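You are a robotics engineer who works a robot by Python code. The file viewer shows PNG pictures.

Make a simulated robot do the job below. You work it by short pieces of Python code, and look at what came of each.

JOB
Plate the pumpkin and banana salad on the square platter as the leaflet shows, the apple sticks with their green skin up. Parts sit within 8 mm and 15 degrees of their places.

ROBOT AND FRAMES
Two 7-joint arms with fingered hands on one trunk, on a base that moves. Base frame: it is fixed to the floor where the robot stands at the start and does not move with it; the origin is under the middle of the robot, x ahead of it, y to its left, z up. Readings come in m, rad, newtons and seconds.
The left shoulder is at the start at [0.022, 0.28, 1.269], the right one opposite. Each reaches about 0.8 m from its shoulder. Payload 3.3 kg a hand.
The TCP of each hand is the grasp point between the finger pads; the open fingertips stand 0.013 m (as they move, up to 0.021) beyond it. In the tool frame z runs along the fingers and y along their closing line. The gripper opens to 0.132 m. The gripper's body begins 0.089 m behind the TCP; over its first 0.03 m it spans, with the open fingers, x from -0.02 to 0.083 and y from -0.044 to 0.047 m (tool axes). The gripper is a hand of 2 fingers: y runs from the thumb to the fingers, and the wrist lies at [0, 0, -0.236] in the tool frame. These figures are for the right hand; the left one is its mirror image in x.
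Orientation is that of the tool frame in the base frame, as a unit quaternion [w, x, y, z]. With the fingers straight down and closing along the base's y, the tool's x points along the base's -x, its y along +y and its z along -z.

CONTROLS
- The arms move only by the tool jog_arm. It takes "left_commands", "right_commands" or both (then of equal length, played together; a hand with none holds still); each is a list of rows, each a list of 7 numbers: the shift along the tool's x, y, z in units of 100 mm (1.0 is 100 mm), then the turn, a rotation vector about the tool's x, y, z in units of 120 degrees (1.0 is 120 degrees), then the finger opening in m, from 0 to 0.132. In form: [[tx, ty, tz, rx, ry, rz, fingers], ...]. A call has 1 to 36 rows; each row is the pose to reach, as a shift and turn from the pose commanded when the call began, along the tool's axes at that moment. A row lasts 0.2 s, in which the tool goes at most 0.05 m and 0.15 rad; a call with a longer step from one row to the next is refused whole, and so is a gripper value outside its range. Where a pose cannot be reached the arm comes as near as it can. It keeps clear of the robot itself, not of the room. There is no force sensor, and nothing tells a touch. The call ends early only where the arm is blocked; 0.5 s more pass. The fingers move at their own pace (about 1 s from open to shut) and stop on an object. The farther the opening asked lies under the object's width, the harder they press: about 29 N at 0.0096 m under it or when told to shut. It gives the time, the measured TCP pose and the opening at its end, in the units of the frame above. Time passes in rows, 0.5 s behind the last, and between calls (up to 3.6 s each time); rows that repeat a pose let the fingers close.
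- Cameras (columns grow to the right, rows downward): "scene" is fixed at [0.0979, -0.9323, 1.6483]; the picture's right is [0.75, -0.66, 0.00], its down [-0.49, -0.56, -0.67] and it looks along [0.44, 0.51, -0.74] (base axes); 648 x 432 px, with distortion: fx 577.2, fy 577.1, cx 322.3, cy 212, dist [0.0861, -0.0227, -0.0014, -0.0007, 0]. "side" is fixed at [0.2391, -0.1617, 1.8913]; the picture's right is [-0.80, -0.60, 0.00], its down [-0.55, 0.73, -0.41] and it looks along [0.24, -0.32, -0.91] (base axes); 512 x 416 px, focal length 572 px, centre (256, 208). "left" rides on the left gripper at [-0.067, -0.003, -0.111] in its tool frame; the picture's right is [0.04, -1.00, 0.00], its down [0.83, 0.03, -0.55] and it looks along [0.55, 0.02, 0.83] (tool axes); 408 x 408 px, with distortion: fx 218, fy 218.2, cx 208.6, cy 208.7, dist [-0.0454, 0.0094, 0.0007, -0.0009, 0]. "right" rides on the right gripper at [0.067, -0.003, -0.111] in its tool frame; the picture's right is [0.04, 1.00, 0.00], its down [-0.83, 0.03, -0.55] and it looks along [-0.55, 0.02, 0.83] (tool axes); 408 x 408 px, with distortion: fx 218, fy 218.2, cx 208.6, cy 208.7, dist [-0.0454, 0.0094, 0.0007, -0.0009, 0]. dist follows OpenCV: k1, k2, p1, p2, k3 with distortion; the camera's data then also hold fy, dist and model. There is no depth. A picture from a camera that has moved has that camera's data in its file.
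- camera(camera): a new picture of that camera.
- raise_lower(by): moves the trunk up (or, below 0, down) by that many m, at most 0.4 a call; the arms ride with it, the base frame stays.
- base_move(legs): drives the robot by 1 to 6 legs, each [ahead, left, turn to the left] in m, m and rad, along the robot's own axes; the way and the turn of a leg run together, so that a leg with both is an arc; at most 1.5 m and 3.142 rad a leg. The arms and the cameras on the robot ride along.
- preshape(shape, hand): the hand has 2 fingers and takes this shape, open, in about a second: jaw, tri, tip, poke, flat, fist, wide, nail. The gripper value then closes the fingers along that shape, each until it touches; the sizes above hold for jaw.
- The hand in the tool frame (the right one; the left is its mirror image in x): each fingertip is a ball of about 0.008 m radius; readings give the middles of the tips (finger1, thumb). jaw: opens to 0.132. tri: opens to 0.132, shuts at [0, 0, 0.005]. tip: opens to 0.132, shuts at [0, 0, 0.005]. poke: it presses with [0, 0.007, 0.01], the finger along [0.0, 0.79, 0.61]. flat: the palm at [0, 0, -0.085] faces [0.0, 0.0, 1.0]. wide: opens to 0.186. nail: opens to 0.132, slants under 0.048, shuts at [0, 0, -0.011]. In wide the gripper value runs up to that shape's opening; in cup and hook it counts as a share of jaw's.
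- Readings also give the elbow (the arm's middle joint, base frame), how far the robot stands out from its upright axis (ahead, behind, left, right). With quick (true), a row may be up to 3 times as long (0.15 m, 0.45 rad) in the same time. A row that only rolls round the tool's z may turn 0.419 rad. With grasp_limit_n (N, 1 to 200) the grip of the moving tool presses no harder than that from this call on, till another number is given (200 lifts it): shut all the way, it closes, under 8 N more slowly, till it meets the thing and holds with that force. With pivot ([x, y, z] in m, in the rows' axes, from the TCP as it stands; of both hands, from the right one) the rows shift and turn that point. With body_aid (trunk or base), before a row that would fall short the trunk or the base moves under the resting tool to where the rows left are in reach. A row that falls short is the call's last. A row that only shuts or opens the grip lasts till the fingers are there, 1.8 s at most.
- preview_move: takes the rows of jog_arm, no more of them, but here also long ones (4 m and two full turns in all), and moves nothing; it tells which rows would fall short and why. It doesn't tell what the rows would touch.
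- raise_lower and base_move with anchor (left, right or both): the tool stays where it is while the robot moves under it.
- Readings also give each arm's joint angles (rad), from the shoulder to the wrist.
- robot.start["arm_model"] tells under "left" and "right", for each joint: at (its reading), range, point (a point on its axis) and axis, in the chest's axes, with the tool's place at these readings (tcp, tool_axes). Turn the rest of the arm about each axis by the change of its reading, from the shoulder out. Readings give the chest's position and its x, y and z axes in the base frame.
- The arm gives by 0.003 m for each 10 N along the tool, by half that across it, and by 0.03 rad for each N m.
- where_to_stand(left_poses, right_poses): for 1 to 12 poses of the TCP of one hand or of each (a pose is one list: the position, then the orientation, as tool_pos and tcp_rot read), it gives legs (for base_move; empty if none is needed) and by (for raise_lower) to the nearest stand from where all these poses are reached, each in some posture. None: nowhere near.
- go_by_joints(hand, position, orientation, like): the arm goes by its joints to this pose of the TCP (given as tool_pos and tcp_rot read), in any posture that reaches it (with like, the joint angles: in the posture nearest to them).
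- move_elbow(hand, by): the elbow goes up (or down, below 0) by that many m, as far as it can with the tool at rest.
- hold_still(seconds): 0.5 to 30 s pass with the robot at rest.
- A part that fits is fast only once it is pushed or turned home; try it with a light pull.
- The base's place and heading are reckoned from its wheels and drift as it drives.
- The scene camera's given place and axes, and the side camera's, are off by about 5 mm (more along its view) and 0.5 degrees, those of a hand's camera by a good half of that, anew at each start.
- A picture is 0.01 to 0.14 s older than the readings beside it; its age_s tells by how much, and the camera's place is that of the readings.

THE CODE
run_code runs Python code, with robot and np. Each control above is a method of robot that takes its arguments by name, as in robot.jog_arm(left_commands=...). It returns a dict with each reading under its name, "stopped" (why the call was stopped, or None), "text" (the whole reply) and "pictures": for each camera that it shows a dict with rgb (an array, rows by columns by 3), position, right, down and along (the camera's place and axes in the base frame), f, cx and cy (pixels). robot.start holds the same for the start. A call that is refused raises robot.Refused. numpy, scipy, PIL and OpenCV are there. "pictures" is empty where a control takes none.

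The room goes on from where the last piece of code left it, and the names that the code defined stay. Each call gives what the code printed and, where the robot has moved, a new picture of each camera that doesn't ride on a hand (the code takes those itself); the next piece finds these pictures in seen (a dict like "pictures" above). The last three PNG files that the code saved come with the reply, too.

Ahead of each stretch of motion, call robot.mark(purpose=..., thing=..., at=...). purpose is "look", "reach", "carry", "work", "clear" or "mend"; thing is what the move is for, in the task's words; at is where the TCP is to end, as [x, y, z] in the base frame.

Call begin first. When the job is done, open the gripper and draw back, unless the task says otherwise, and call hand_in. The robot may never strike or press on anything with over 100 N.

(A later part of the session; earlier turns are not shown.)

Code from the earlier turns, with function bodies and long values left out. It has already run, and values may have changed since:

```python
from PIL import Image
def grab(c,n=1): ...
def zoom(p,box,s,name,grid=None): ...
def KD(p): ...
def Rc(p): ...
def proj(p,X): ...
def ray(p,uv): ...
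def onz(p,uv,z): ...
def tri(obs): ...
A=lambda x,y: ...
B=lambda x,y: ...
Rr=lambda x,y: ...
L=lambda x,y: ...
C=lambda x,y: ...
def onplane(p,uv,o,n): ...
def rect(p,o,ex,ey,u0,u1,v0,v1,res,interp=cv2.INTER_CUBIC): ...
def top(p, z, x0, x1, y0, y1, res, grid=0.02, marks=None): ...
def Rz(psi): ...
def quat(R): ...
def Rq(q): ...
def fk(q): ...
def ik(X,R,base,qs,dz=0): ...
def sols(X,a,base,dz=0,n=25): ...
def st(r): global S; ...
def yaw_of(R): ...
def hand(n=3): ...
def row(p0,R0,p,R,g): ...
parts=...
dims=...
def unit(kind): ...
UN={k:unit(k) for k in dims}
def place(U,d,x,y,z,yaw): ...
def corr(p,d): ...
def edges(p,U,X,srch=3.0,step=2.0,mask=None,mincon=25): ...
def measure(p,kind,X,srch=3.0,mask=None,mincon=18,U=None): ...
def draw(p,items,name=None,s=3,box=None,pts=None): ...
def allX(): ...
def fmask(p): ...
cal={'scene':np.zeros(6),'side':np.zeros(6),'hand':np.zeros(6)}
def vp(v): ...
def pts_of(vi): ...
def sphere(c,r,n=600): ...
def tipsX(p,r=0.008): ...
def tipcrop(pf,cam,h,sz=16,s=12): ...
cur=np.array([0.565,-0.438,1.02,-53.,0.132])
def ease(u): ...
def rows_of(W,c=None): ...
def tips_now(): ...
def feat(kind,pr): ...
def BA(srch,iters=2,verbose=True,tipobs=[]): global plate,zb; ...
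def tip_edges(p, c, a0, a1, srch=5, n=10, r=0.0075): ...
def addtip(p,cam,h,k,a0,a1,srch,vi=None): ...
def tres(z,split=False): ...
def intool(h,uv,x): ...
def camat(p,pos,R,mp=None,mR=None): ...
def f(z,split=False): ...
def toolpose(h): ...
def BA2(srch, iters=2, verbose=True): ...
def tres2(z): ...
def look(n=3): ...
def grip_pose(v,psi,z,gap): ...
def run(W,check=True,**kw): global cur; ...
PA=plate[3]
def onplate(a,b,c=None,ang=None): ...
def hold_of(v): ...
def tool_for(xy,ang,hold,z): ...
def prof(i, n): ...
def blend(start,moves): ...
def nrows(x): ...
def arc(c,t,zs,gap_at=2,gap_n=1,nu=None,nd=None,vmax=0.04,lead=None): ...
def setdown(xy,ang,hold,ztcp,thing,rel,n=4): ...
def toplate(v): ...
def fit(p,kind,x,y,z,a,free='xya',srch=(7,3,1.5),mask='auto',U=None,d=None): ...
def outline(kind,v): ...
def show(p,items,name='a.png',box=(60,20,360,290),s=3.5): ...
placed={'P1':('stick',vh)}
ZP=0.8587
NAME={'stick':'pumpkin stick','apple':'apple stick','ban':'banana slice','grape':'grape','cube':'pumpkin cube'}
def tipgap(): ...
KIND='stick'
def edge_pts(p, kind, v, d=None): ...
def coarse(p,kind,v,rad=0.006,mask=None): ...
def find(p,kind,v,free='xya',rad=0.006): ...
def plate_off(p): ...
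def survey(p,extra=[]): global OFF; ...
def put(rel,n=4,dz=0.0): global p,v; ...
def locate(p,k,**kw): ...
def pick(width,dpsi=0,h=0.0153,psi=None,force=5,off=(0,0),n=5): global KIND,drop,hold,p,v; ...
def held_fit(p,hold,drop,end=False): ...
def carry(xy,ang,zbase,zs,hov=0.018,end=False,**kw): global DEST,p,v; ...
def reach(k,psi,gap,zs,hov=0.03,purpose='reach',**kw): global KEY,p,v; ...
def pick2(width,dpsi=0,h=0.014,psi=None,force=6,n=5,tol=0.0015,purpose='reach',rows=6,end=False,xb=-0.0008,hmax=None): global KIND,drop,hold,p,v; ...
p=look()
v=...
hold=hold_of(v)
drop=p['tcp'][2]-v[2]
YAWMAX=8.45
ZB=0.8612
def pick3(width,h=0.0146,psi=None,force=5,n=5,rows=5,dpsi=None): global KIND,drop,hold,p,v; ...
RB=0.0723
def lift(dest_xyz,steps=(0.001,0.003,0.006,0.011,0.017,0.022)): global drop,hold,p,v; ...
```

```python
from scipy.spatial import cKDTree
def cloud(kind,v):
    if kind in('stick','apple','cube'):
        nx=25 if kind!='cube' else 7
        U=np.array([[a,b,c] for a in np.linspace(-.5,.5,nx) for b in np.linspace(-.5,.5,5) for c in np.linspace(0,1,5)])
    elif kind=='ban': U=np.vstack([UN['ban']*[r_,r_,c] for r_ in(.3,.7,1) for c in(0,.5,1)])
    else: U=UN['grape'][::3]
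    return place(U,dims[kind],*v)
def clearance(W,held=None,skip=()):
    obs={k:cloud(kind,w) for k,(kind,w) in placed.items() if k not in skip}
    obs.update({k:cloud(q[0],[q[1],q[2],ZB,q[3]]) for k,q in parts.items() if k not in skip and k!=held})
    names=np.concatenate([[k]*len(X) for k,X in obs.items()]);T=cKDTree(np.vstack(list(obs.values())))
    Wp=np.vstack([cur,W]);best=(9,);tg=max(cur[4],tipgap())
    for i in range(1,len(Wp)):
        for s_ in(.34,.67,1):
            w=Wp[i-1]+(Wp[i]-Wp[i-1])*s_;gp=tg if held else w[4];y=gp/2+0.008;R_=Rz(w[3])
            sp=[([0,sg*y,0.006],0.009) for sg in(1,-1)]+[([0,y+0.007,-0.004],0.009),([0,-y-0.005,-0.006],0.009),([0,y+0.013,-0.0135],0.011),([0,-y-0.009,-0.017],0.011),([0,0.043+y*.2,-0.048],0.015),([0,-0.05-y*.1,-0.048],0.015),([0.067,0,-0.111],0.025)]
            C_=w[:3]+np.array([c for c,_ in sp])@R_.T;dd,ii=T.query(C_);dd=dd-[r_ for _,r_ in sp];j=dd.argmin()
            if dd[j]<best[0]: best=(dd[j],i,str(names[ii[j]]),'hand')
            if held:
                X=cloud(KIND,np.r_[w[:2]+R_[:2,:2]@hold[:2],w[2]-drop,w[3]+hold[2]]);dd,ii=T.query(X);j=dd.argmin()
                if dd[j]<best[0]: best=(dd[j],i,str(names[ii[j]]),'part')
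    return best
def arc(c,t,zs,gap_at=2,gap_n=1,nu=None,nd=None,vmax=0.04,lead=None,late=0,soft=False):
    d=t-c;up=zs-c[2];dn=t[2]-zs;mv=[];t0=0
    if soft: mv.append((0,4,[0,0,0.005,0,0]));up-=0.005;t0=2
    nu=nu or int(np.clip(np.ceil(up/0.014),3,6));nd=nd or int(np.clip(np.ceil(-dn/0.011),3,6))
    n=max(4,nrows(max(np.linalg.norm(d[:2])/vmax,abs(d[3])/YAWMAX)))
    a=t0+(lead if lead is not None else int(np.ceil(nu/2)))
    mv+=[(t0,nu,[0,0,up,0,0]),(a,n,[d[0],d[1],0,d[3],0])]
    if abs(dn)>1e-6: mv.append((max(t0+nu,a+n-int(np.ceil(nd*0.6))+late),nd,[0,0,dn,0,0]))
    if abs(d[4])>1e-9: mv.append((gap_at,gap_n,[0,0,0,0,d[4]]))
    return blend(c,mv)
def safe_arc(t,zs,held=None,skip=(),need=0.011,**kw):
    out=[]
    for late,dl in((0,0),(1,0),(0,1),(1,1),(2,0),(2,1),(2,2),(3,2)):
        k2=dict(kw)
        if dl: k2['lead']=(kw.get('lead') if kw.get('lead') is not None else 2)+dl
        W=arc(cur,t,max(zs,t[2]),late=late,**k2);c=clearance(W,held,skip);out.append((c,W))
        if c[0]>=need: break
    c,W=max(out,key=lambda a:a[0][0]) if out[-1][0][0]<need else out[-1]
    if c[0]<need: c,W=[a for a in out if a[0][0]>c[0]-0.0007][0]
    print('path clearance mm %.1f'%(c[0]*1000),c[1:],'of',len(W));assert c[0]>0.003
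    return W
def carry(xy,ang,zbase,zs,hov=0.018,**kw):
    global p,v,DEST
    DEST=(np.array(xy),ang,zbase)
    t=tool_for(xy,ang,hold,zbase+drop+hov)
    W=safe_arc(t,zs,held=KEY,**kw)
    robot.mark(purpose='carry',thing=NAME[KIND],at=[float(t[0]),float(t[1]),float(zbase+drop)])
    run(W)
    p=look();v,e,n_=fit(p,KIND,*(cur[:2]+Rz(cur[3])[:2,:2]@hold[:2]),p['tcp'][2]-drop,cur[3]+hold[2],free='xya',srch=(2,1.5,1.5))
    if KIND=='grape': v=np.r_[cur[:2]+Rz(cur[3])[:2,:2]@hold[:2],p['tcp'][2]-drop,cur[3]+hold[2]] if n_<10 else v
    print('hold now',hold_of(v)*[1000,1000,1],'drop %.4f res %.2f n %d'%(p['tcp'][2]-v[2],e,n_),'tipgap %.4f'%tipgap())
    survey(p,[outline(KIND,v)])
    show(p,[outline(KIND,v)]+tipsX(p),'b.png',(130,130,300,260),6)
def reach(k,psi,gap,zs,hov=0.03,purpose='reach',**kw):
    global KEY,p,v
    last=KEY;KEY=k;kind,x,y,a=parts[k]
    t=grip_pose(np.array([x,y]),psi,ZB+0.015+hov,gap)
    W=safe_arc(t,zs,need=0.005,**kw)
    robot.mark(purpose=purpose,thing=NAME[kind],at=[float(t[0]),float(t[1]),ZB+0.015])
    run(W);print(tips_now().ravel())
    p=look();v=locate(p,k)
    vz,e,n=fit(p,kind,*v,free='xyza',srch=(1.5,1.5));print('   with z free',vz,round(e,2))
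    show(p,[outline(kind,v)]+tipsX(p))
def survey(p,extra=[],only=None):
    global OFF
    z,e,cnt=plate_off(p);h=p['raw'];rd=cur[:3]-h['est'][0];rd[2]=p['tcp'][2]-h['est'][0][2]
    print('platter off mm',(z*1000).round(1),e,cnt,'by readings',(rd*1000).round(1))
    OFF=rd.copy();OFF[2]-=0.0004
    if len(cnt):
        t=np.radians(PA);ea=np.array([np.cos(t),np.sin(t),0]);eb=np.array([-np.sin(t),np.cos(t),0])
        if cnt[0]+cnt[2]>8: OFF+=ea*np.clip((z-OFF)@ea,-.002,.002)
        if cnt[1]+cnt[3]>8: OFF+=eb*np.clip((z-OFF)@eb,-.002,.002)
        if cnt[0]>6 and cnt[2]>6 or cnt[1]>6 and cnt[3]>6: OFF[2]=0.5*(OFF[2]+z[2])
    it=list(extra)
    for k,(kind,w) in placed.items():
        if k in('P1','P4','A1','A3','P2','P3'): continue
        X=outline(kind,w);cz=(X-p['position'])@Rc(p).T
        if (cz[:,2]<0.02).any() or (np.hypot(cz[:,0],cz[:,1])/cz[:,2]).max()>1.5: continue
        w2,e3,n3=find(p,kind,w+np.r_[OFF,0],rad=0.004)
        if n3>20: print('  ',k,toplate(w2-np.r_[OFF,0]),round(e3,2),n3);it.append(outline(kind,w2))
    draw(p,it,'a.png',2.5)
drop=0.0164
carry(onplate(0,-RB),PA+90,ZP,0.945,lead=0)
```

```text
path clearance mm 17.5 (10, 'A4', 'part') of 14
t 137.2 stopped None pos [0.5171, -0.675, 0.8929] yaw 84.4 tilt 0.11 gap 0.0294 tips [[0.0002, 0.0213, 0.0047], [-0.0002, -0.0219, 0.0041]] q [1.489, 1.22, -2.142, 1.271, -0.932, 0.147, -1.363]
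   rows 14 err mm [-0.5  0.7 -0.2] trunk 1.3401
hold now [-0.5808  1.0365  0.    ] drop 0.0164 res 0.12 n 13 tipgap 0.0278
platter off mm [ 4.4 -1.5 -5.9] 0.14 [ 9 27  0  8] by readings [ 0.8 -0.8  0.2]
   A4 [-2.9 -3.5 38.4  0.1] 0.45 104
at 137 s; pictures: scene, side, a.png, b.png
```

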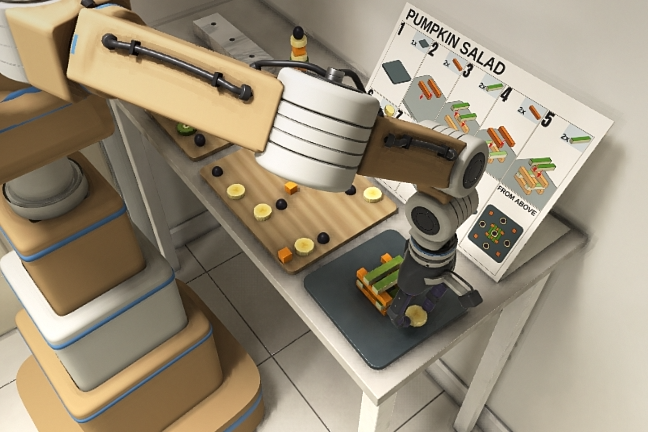

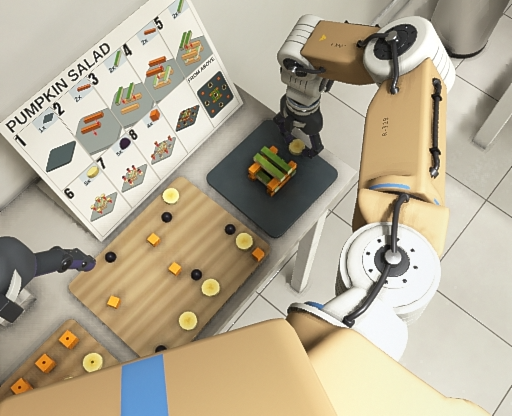

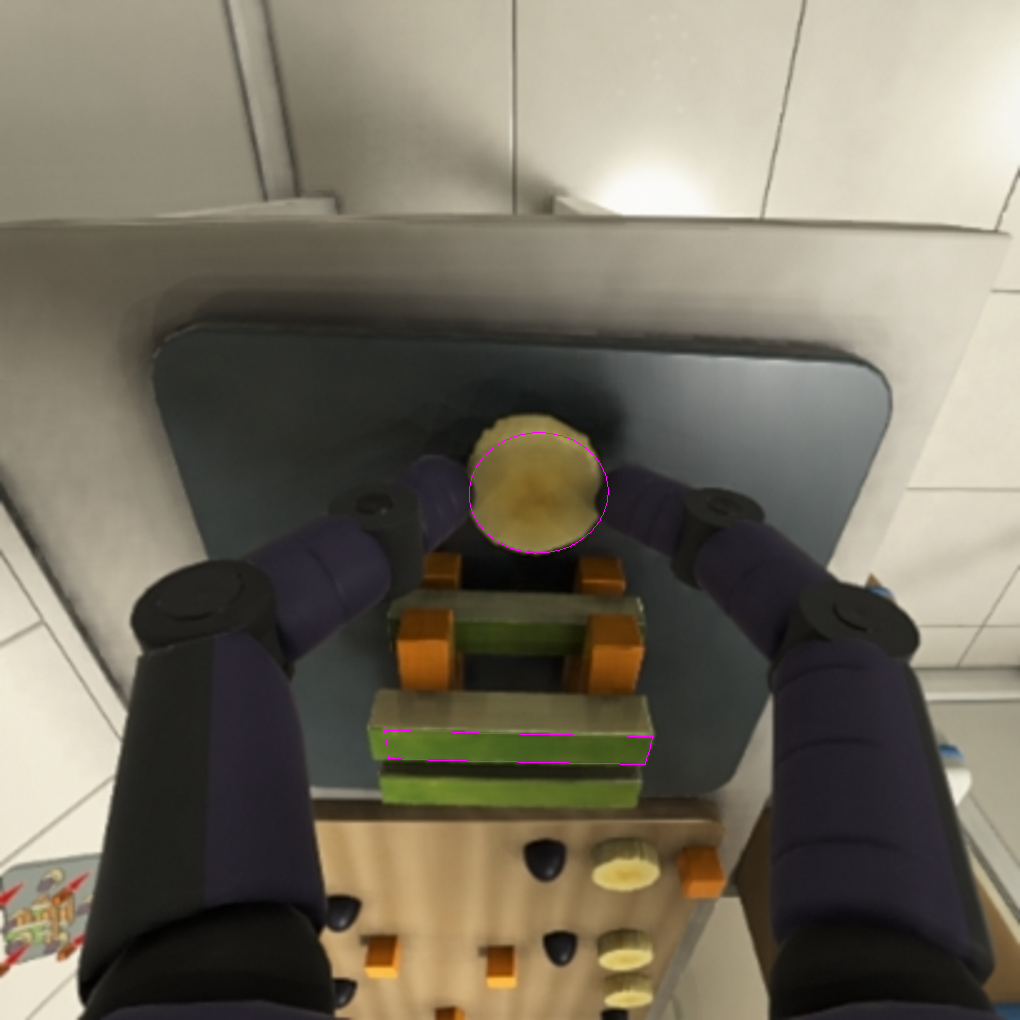

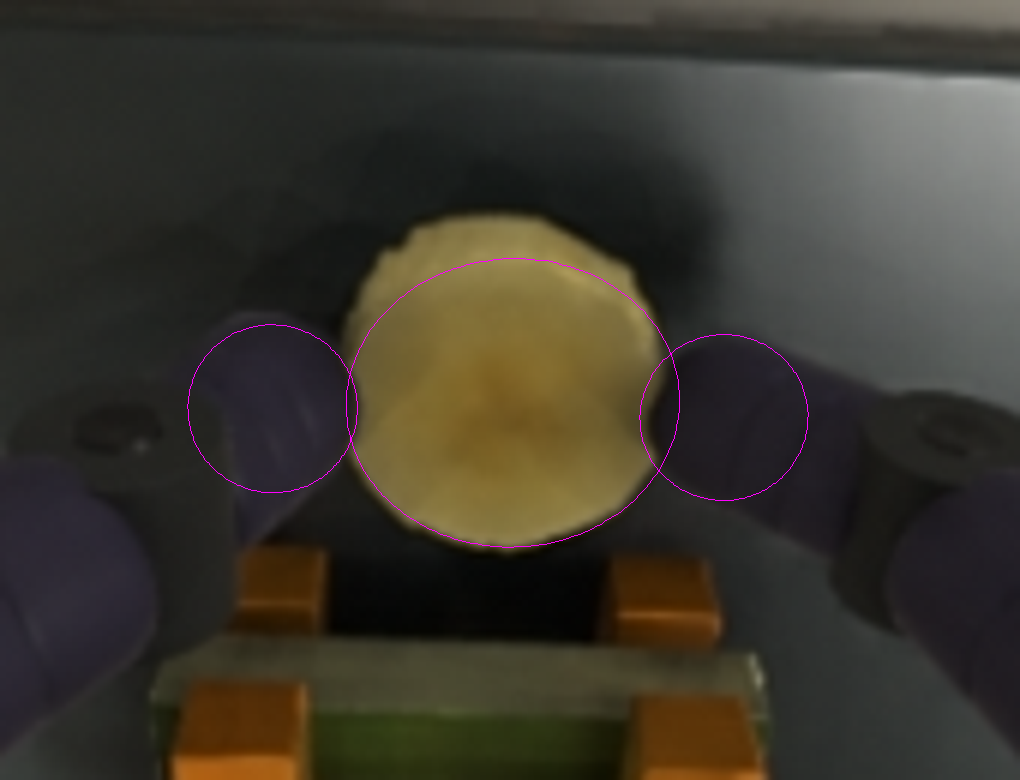

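```python
def survey(p,extra=[]):
    global OFF
    h=p['raw'];rd=cur[:3]-h['est'][0];rd[2]=p['tcp'][2]-h['est'][0][2]
    OFF=rd*[0.7,0.7,1]-[0,0,0.0004];print('OFF',(OFF*1000).round(1))
    draw(p,list(extra),'a.png',2.5)
def put(rel,n=4,dz=0.0,shift=(0,0)):
    global p,v
    xy,ang,zb_=DEST;hd=hold_of(v);hd[1]=tips_now()[:,1].mean()
    if KIND in('ban','grape'): hd[2]=ang-cur[3]
    t=tool_for(xy+OFF[:2]+shift,ang,hd,cur[2]-(v[2]-zb_-OFF[2])+dz);d=t-cur;print('correction mm',(d[:3]*1000).round(1),round(d[3],1))
    assert np.abs(d[:2]).max()<0.008 and -0.03<d[2]<-0.005
    robot.mark(purpose='carry',thing=NAME[KIND],at=[float(a) for a in t[:3]])
    run(blend(cur,[(0,n-1,d*[1,1,0,1,0]),(0,n,d*[0,0,1,0,0])]))
    robot.mark(purpose='clear',thing=NAME[KIND],at=[float(a) for a in t[:3]])
    run([np.r_[cur[:4],rel+2*abs(hd[1])]]);print('tipgap %.4f'%tipgap())
    p=look();parts.pop(KEY,None);placed[KEY]=(KIND,np.r_[xy,zb_,ang]);survey(p)
    w,e,n_=find(p,KIND,placed[KEY][1]+np.r_[OFF,0],rad=0.004);print('placed',toplate(w-np.r_[OFF,0]),round(e,2),n_)
    draw(p,[outline(KIND,w)]+tipsX(p),'c.png',3,(40,60,380,340))
def check(keys=None,name=None):
    F={c:corr(grab(c,4),cal[c]) for c in['scene','side']};its={'scene':[],'side':[]}
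    for k in keys or placed:
        kind,w=placed[k];s_=k
        for c in F:
            u,e,n_=find(F[c],kind,w,rad=0.005);s_+=f'  {c} {toplate(u)[[0,1,3]]} ({e:.2f},{n_})';its[c].append(outline(kind,u))
        print(s_)
    if name: Image.fromarray(np.hstack([np.array(draw(F['scene'],its['scene'],None,4.5,(298,215,474,375))),np.array(draw(F['side'],its['side'],None,4.5,(198,100,346,260)))])).save(name)
survey(p)
put(0.046)
reach('b1',84.25,0.046,0.945,nu=5)
check(['b3','A2','A4'],'b.png')
```

```text
OFF [ 0.6 -0.5 -0.2]
correction mm [  1.9  -0.8 -18. ] 0.0
t 138.4 stopped None pos [0.5185, -0.6748, 0.8742] yaw 84.4 tilt 0.11 gap 0.0294 tips [[0.0002, 0.0213, 0.0047], [-0.0002, -0.0219, 0.0041]] q [1.419, 1.18, -2.143, 1.213, -0.869, 0.171, -1.358]
   rows 4 err mm [-1.   1.7 -0.9] trunk 1.3401
t 139.5 stopped None pos [0.5183, -0.6749, 0.874] yaw 84.4 tilt 0.11 gap 0.0476 tips [[-0.0001, 0.0308, 0.005], [-0.0003, -0.0319, 0.0037]] q [1.419, 1.182, -2.143, 1.215, -0.869, 0.169, -1.358]
   rows 1 err mm [-1.2  1.6 -1.1] trunk 1.3401
tipgap 0.0469
OFF [ 0.7 -1.1  0.2]
placed [  0.4 -72.    0.   90. ] 0.36 78
path clearance mm 5.4 (1, 'b3', 'hand') of 18
t 143.5 stopped None pos [0.4687, -0.2713, 0.9071] yaw 84.3 tilt 0.16 gap 0.0472 tips [[-0.0001, 0.0308, 0.005], [0.0001, -0.0318, 0.0037]] q [1.429, 0.382, -1.988, 2.089, -1.223, -0.347, 0.204]
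   rows 18 err mm [-0.8  0.3  0.9] trunk 1.3369
[ 0.0004  0.0306  0.0052  0.0003 -0.0307  0.0042]
b1 at [ 0.4725 -0.2721  0.8612 -1.0458] moved mm [ 2.3 -0.4] deg 0.0 res 0.36 n 70
   with z free [ 0.4724 -0.2725  0.8621 -1.0458] 0.27
b3  scene [  0. -72.  90.] (0.15,30)  side [ -5.6 -76.7  90. ] (0.23,5)
A2  scene [ 1.4 10.2 -0.2] (0.05,45)  side [ 2.4  9.8 -0.4] (9.00,0)
A4  scene [  2.  -10.9   0. ] (0.06,44)  side [-2.2 -5.7 -0.1] (9.00,0)
at 144 s; pictures: scene, side, c.png, a.png, b.png
```

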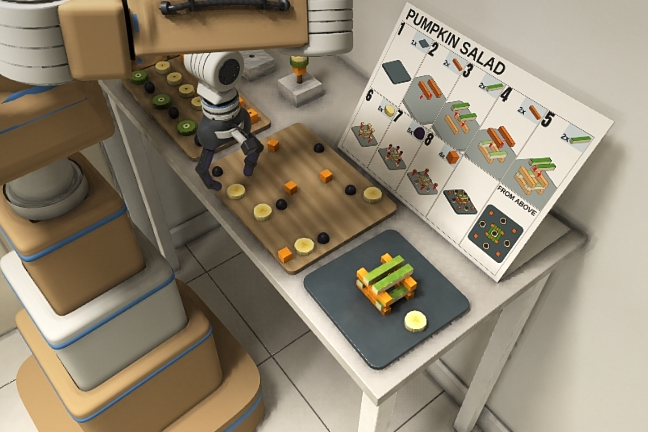

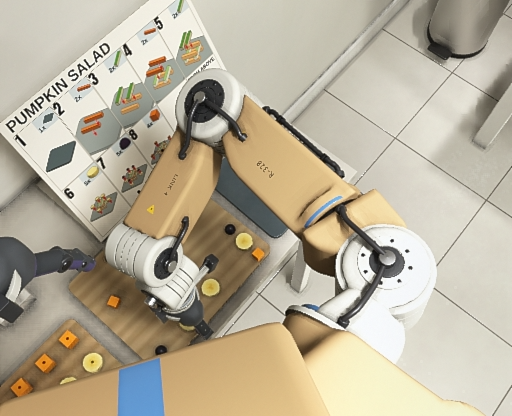

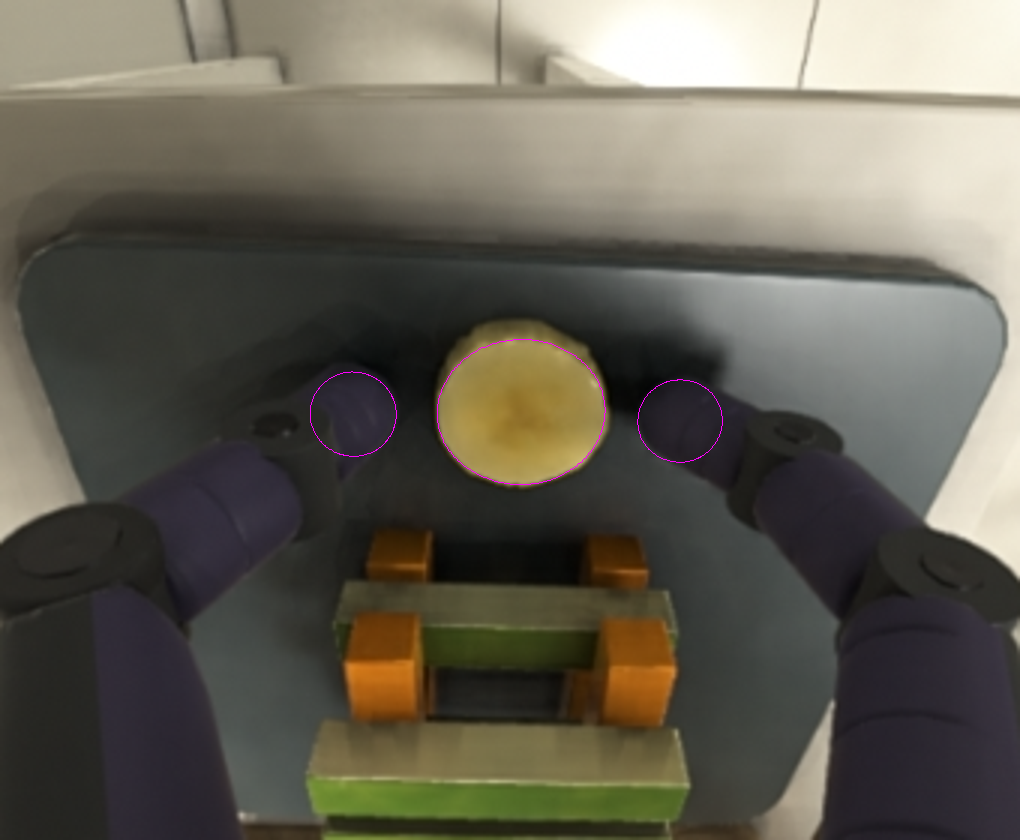

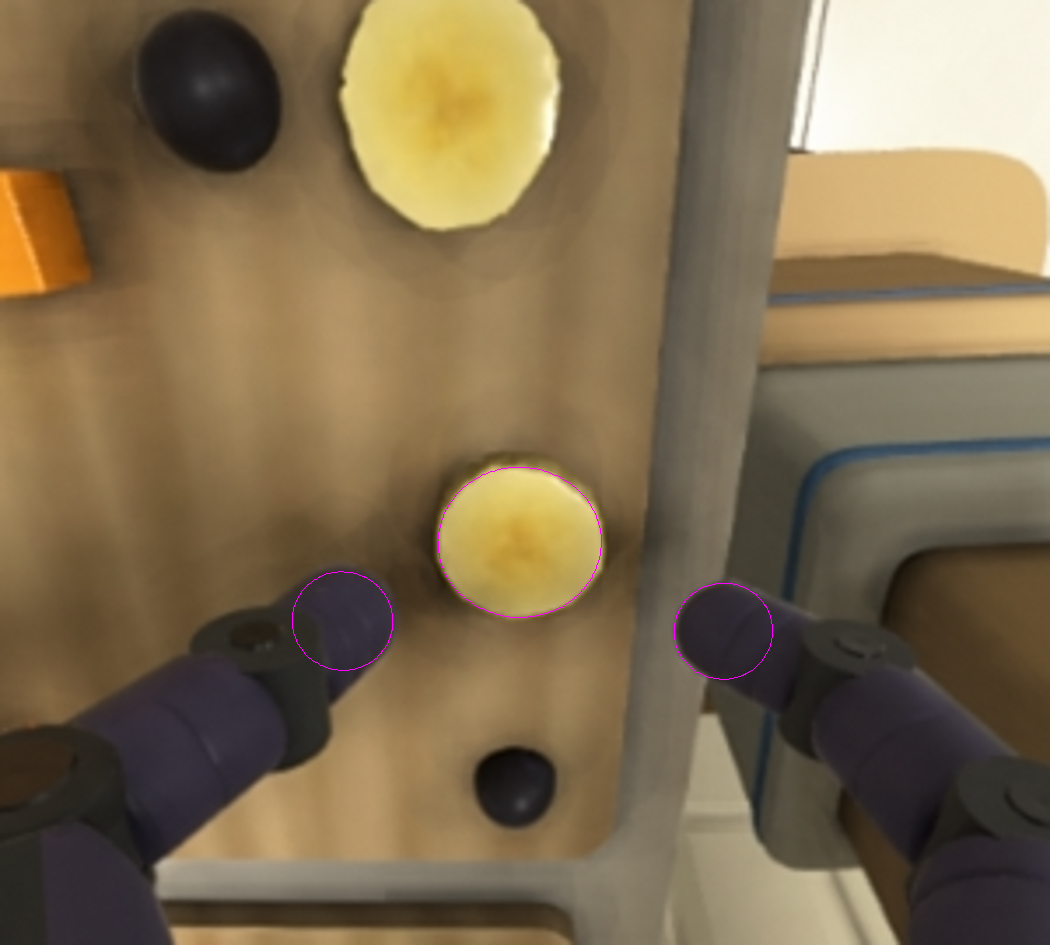

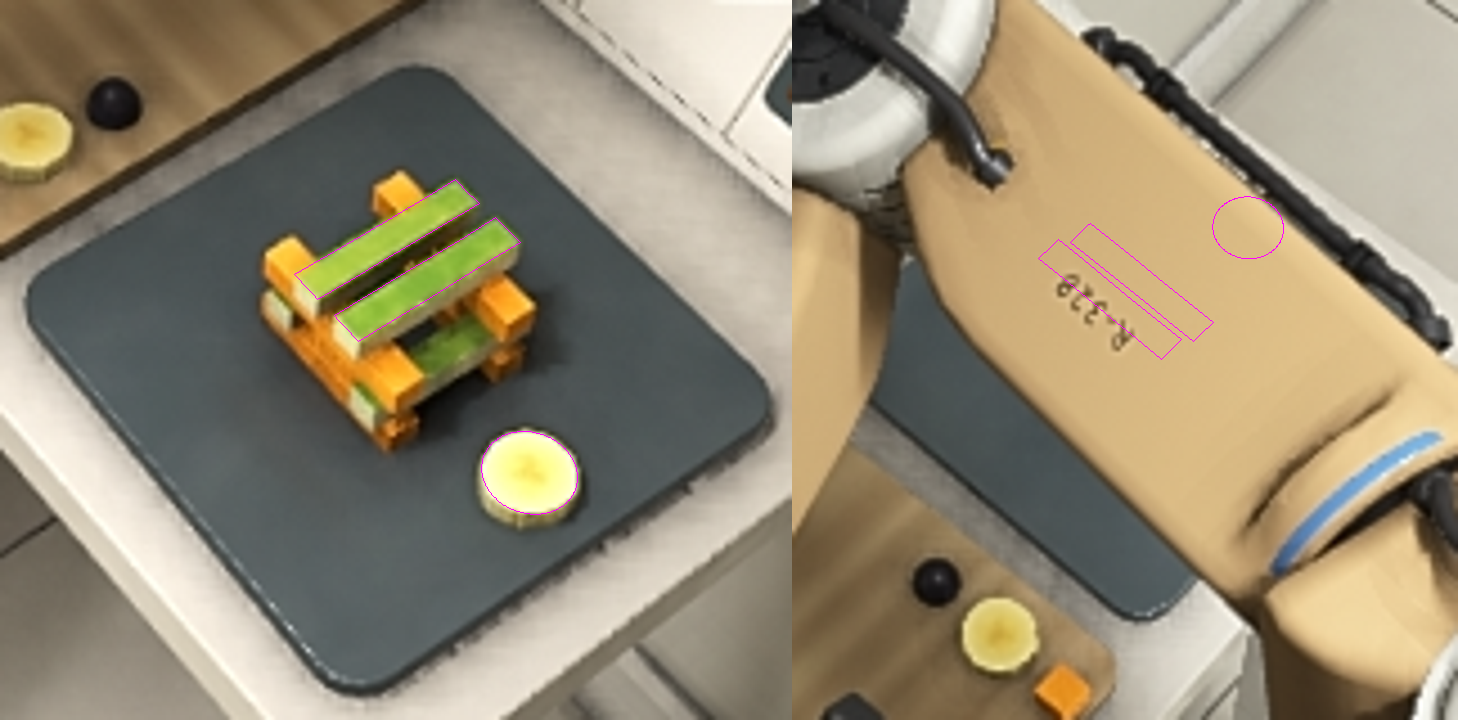

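```python
pick3(0.0323,h=0.0145)
assert 0.024<tipgap()<0.0305 and abs(hold[0])<0.003 and drop<0.0172
carry(onplate(0,RB),PA+90,ZP,0.92,soft=True)
```

```text
t 146.5 stopped None pos [0.4735, -0.2732, 0.8775] yaw 84.3 tilt 0.11 gap 0.0296 tips [[-0.0002, 0.0218, 0.004], [0.0, -0.0223, 0.0043]] q [1.356, 0.382, -2.016, 1.983, -1.161, -0.394, 0.093]
   rows 10 err mm [ 1.7 -1.2  2.4] trunk 1.3369
hold [-1.4618 -0.6158  0.    ] drop 0.0149 (by size 0.0163) res 0.27 n 33 tipgap 0.0279 [ 0.0002  0.0219  0.0051  0.0007 -0.0224  0.0041]
path clearance mm 22.9 (16, 'P3', 'part') of 16
t 150.0 stopped None pos [0.5318, -0.533, 0.8908] yaw 84.3 tilt 0.23 gap 0.0294 tips [[-0.0002, 0.0218, 0.004], [0.0, -0.0223, 0.0043]] q [1.492, 1.082, -2.08, 1.693, -0.997, -0.11, -0.883]
   rows 16 err mm [-0.4 -0.1 -0.8] trunk 1.3387
hold now [-1.5935 -0.7362  0.    ] drop 0.0149 res 0.38 n 36 tipgap 0.0278
OFF [ 0.3 -0.8 -0.6]
at 150 s; pictures: scene, side, a.png, b.png
```

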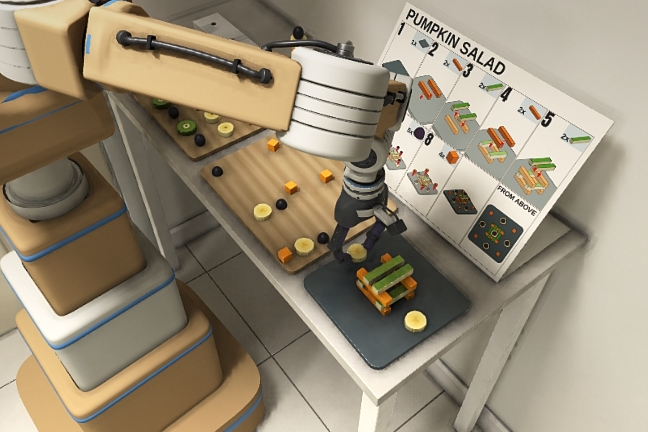

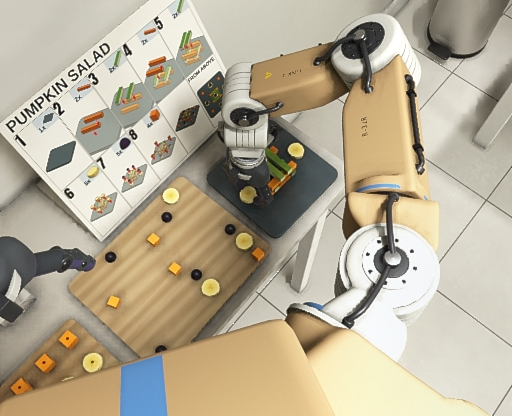

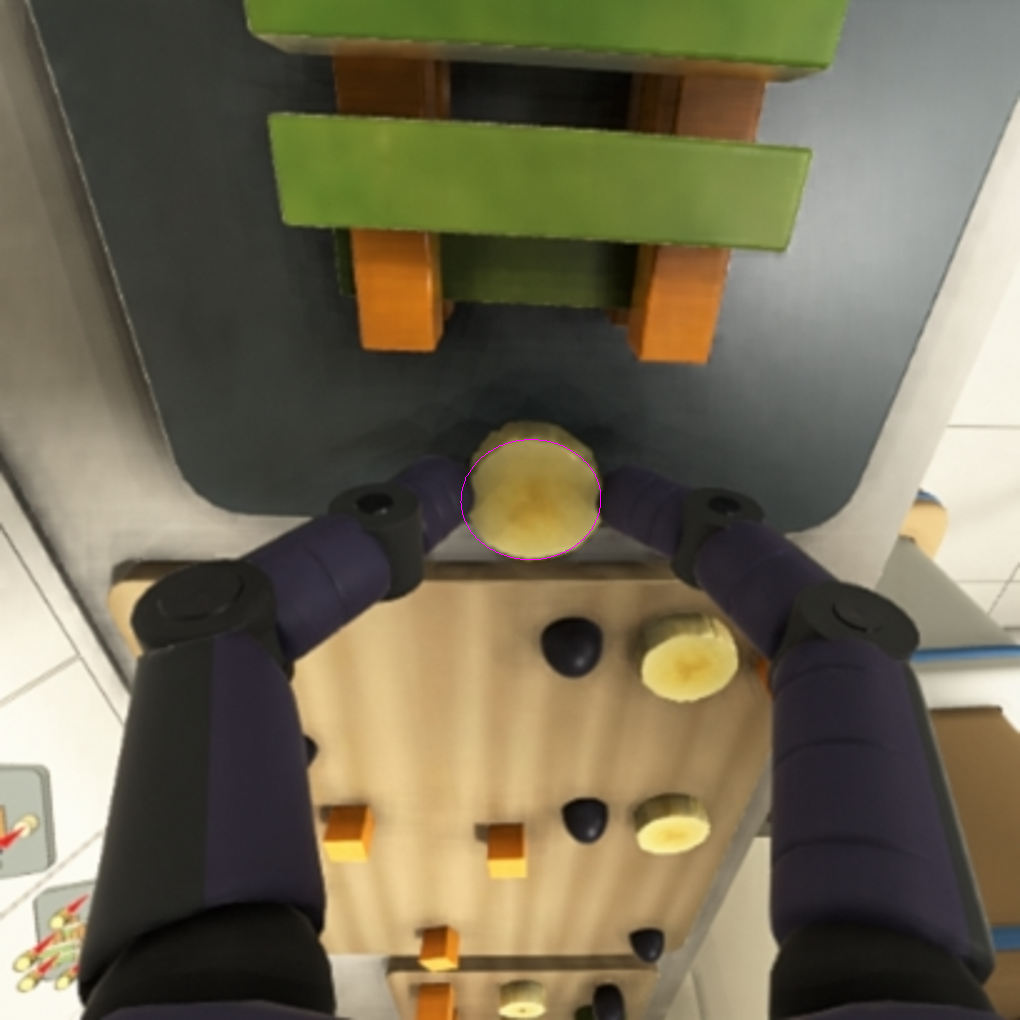

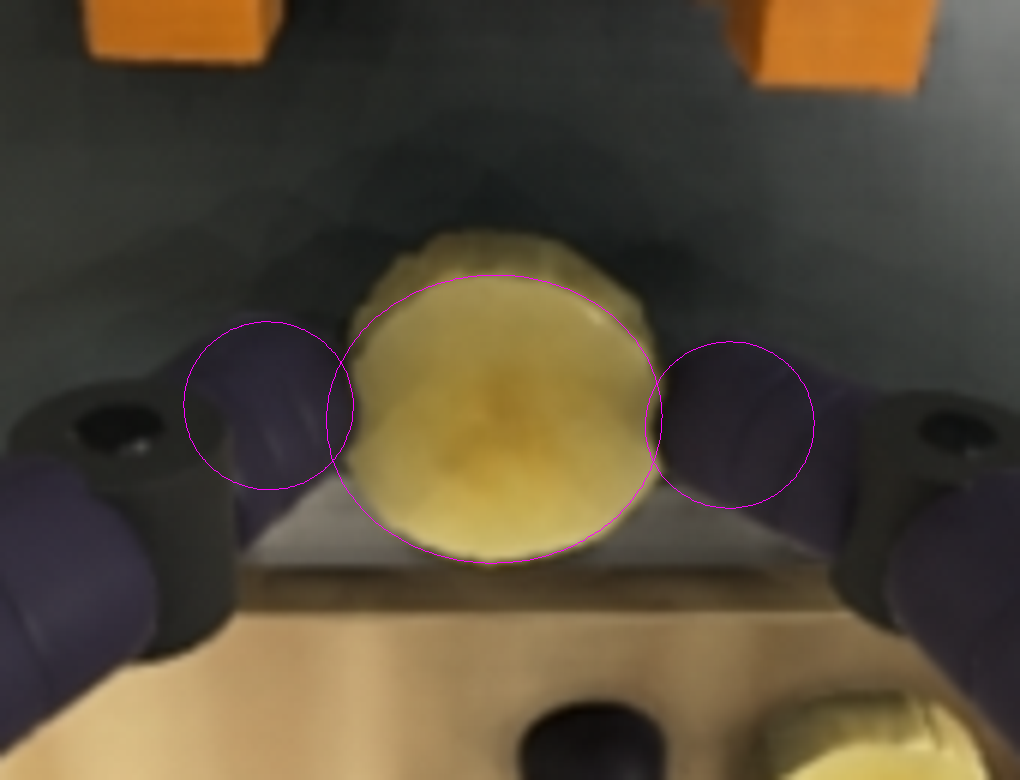

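```python
put(0.046,dz=0.0008)
reach('b4',PA,0.046,0.935,nu=4)
check(['b3','b1'])
```

```text
correction mm [  1.1  -1.  -17.9] 0.0
t 151.1 stopped None pos [0.5329, -0.5339, 0.8746] yaw 84.3 tilt 0.16 gap 0.0294 tips [[-0.0002, 0.0218, 0.004], [0.0, -0.0223, 0.0043]] q [1.438, 1.058, -2.087, 1.639, -0.942, -0.112, -0.908]
   rows 4 err mm [-0.3 -0.   0.9] trunk 1.3388
t 152.1 stopped None pos [0.533, -0.5341, 0.875] yaw 84.3 tilt 0.16 gap 0.0462 tips [[-0.0002, 0.0309, 0.005], [0.0003, -0.032, 0.0054]] q [1.44, 1.058, -2.086, 1.639, -0.942, -0.112, -0.908]
   rows 1 err mm [-0.2 -0.2  1.3] trunk 1.3388
tipgap 0.0459
OFF [ 0.6 -0.3 -1.2]
placed [ 0.3 72.6  0.  90. ] 0.39 80
path clearance mm 5.7 (1, 'b1', 'hand') of 18
t 156.0 stopped None pos [0.4807, -0.4535, 0.9077] yaw -5.6 tilt 0.32 gap 0.0467 tips [[-0.0002, 0.0309, 0.005], [0.0003, -0.032, 0.0054]] q [1.419, 1.054, -1.963, 2.063, -1.134, -0.311, 1.052]
   rows 18 err mm [-1.5 -1.1  1.5] trunk 1.3388
[ 0.0002  0.0305  0.0052 -0.     -0.0318  0.0052]
b4 at [ 0.4831 -0.4528  0.8612 -1.5323] moved mm [1.  0.3] deg 0.0 res 0.31 n 70
   with z free [ 0.4835 -0.4528  0.8602 -1.5323] 0.34
b3  scene [ -0. -72.  90.] (0.14,31)  side [  0.3 -73.2  90. ] (0.15,22)
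b1  scene [ 0.2 72.3 90. ] (0.14,26)  side [ 0.4 76.5 90. ] (0.55,11)
at 156 s; pictures: scene, side, c.png, a.png
```

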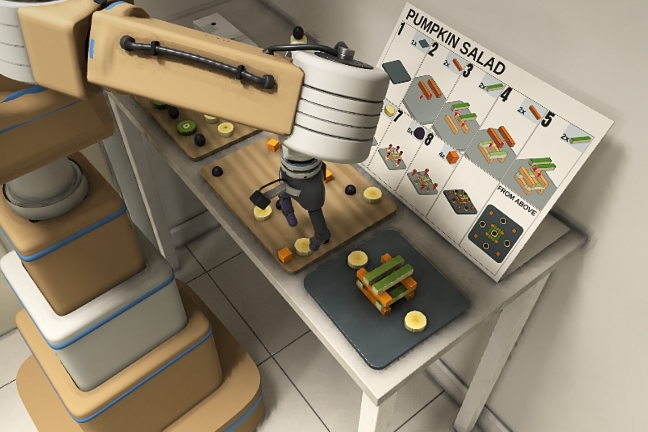

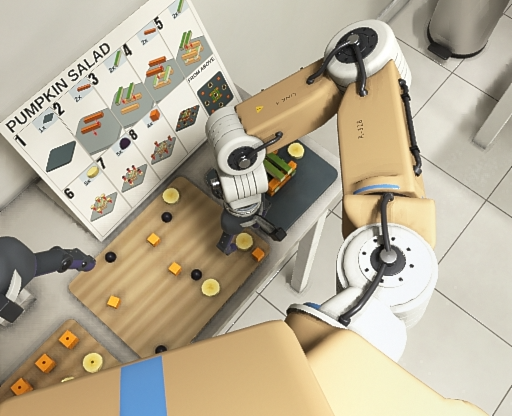

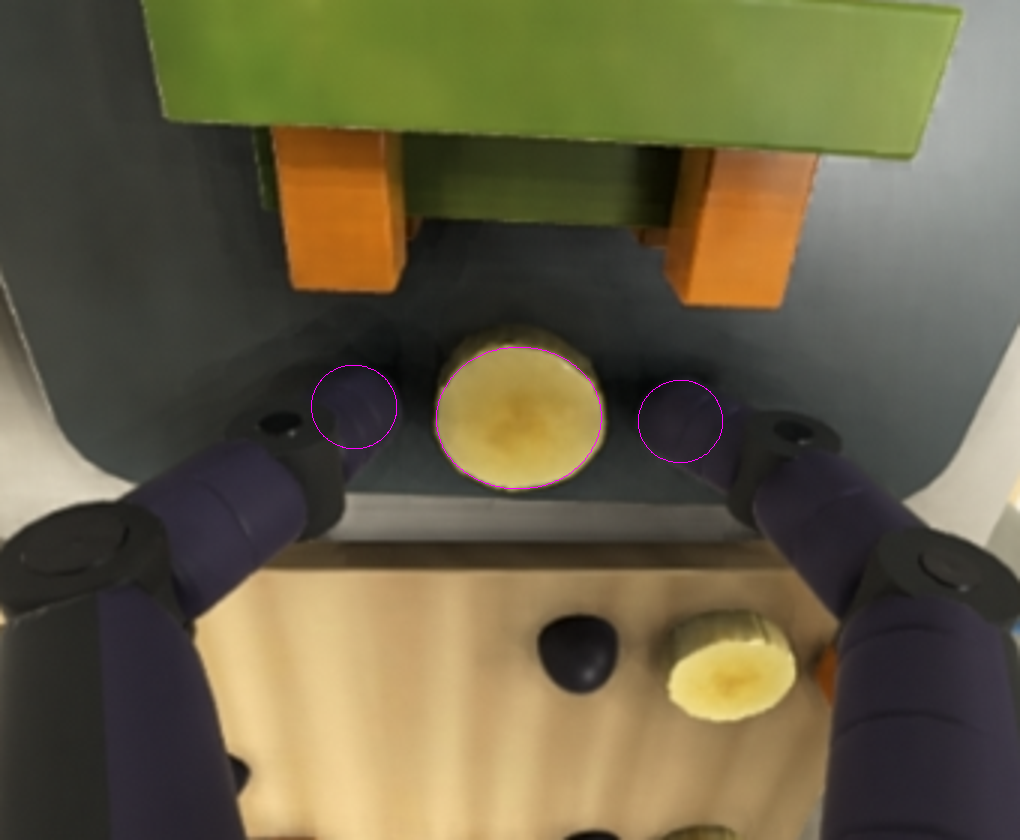

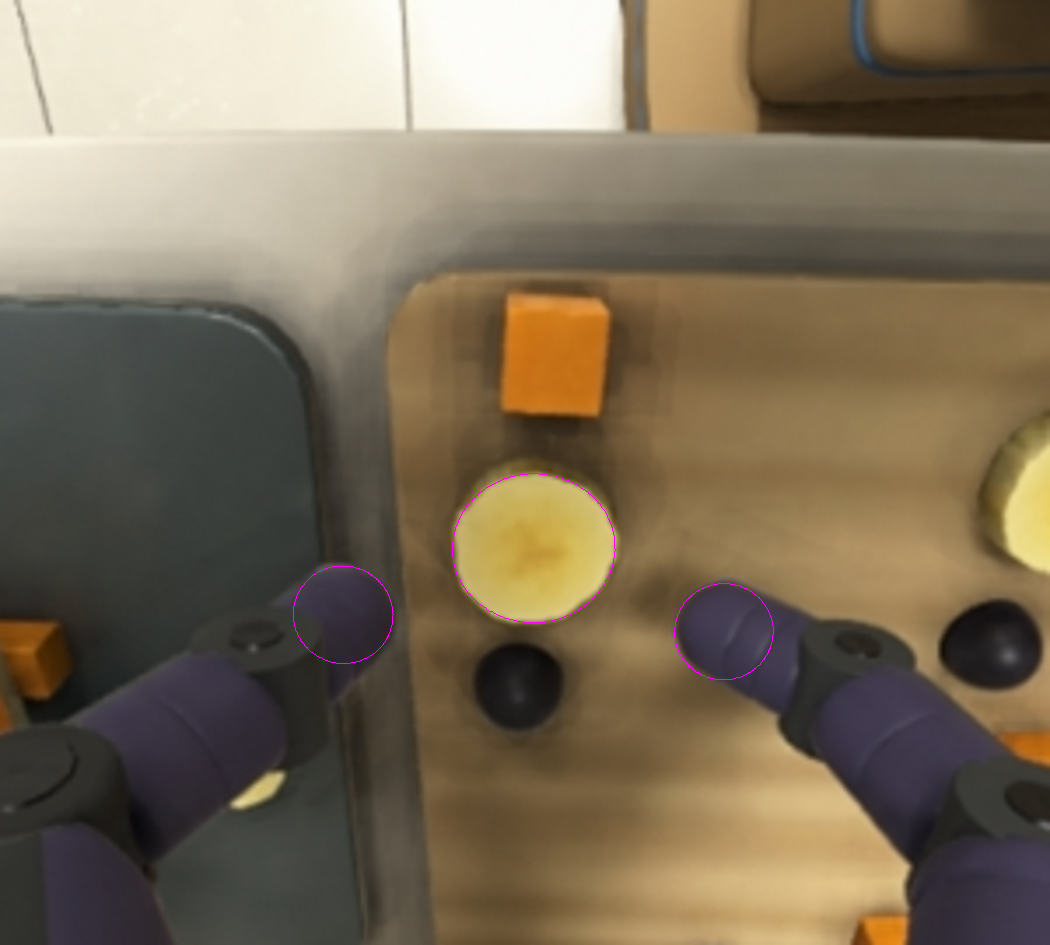

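```python
pick3(0.0323,h=0.0145)
assert 0.024<tipgap()<0.0305 and abs(hold[0])<0.003 and drop<0.0172
drop=0.0157
carry(onplate(-RB,0),PA,ZP,0.915,soft=True)
```

```text
t 159.2 stopped None pos [0.4823, -0.4517, 0.877] yaw -5.6 tilt 0.16 gap 0.0276 tips [[0.0004, 0.0236, 0.0046], [0.0002, -0.0198, 0.0048]] q [1.367, 1.009, -2.021, 1.981, -1.026, -0.342, 1.002]
   rows 10 err mm [-0.9  0.4  2. ] trunk 1.3375
hold [-0.6917  0.5616  0.    ] drop 0.0152 (by size 0.0152) res 0.17 n 36 tipgap 0.0268 [ 0.0004  0.0221  0.005   0.0001 -0.0211  0.005 ]
path clearance mm 10.5 (2, 'g3', 'part') of 11
t 161.8 stopped None pos [0.4521, -0.5968, 0.8937] yaw -5.6 tilt 0.26 gap 0.0276 tips [[0.0004, 0.0236, 0.0046], [0.0002, -0.0198, 0.0048]] q [1.398, 1.419, -1.995, 1.813, -0.993, -0.166, 0.45]
   rows 11 err mm [-0.9 -0.2  1.3] trunk 1.3364
hold now [-1.1029  0.8026  0.    ] drop 0.0157 res 0.08 n 11 tipgap 0.0278
OFF [ 0.4 -0.  -1.1]
at 162 s; pictures: scene, side, a.png, b.png
```

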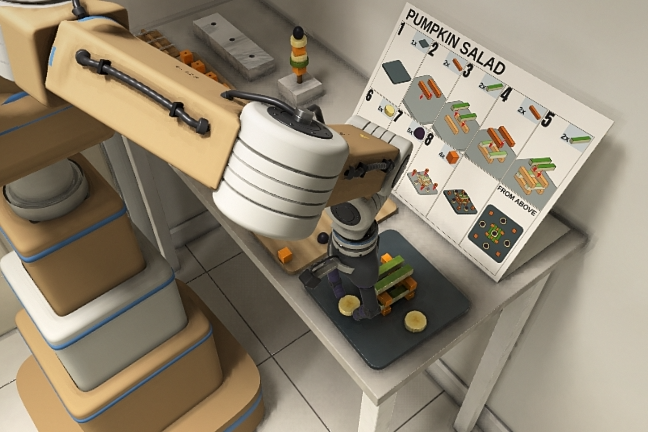

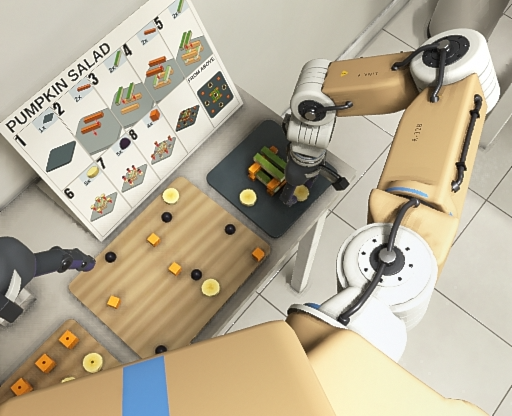

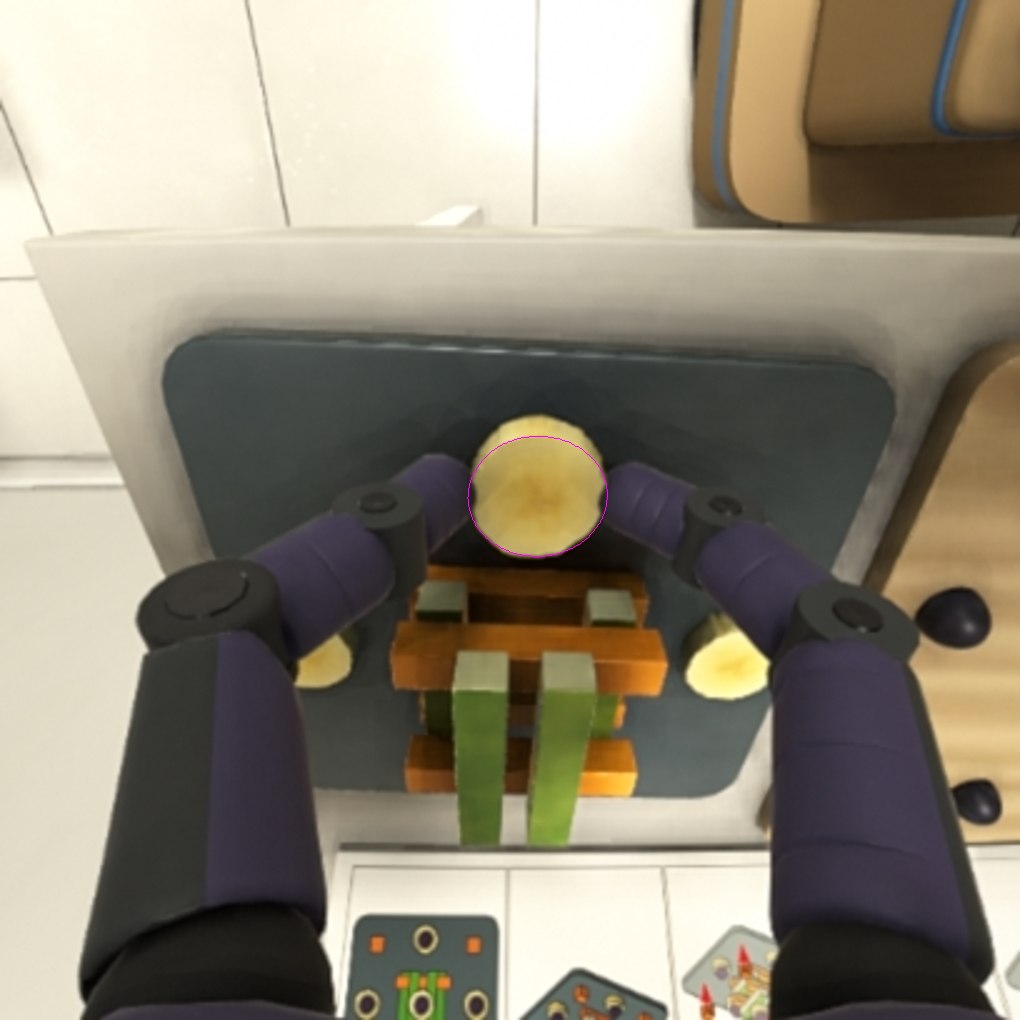

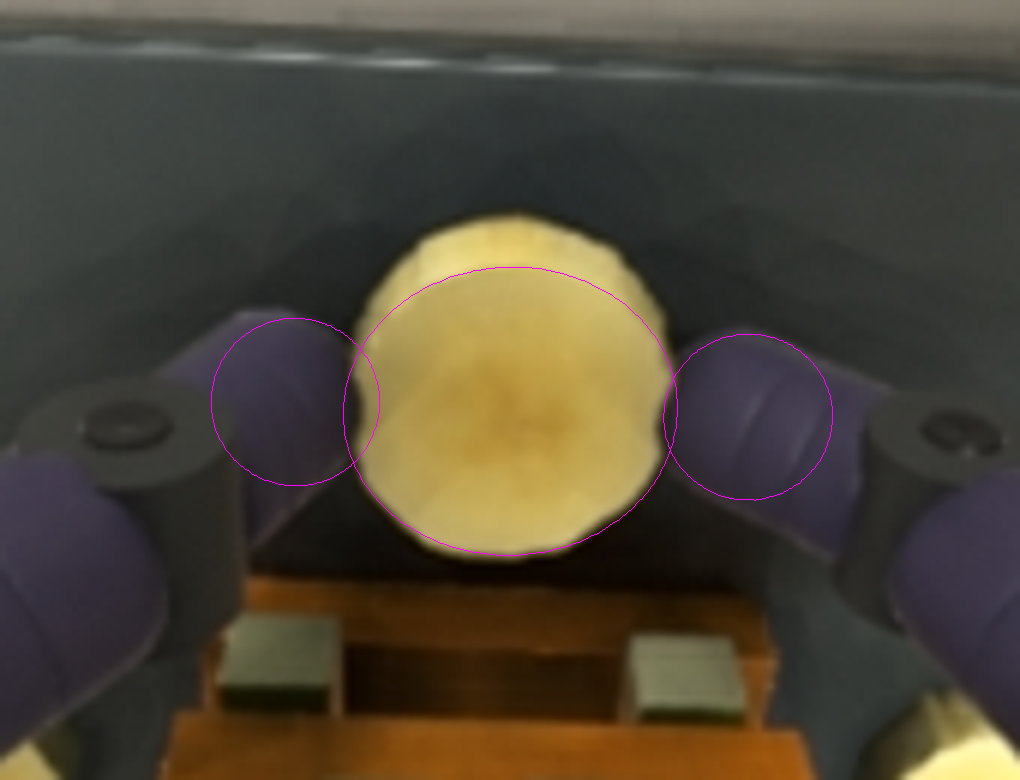

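```python
put(0.046,dz=0.0002)
reach('b2',PA,0.046,0.918)
check(['b3','b1','b4'])
```

```text
correction mm [ -0.   -0.  -19.6] 0.0
t 163.0 stopped None pos [0.4533, -0.5969, 0.8736] yaw -5.6 tilt 0.16 gap 0.0282 tips [[-0.0003, 0.0213, 0.0057], [0.0002, -0.0198, 0.0048]] q [1.381, 1.372, -2.073, 1.761, -0.894, -0.164, 0.442]
   rows 4 err mm [ 0.3 -0.2  0.8] trunk 1.3377
t 164.3 stopped None pos [0.4528, -0.597, 0.8736] yaw -5.5 tilt 0.11 gap 0.0514 tips [[0.0006, 0.0347, 0.005], [-0.0002, -0.0325, 0.0048]] q [1.379, 1.375, -2.072, 1.761, -0.894, -0.161, 0.438]
   rows 1 err mm [-0.2 -0.3  0.8] trunk 1.3377
tipgap 0.0520
OFF [ 0.   0.1 -0.8]
placed [-71.9  -0.    0.    0. ] 0.46 77
path clearance mm 5.9 (1, 'b4', 'hand') of 13
t 167.4 stopped None pos [0.4764, -0.3419, 0.9056] yaw -5.5 tilt 0.26 gap 0.0458 tips [[0.0001, 0.0311, 0.0049], [-0.0007, -0.0302, 0.0052]] q [1.396, 0.667, -1.948, 2.121, -1.222, -0.372, 1.513]
   rows 13 err mm [-0.   1.4 -0.6] trunk 1.3371
[-0.0005  0.0305  0.0052  0.0002 -0.0319  0.0052]
b2 at [ 0.4773 -0.3458  0.8612  1.1377] moved mm [ 0.9 -1.8] deg 0.0 res 0.34 n 70
   with z free [ 0.4768 -0.3458  0.8621  1.1377] 0.31
b3  scene [  0. -72.  90.] (0.15,30)  side [ -1.4 -74.   90. ] (0.50,9)
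b1  scene [ 0.2 72.2 90. ] (0.13,26)  side [ 0.3 71.2 90. ] (0.14,23)
b4  scene [-72.8   0.6   0. ] (0.15,27)  side [-73.3   0.    0. ] (0.17,14)
at 167 s; pictures: scene, side, c.png, a.png
```

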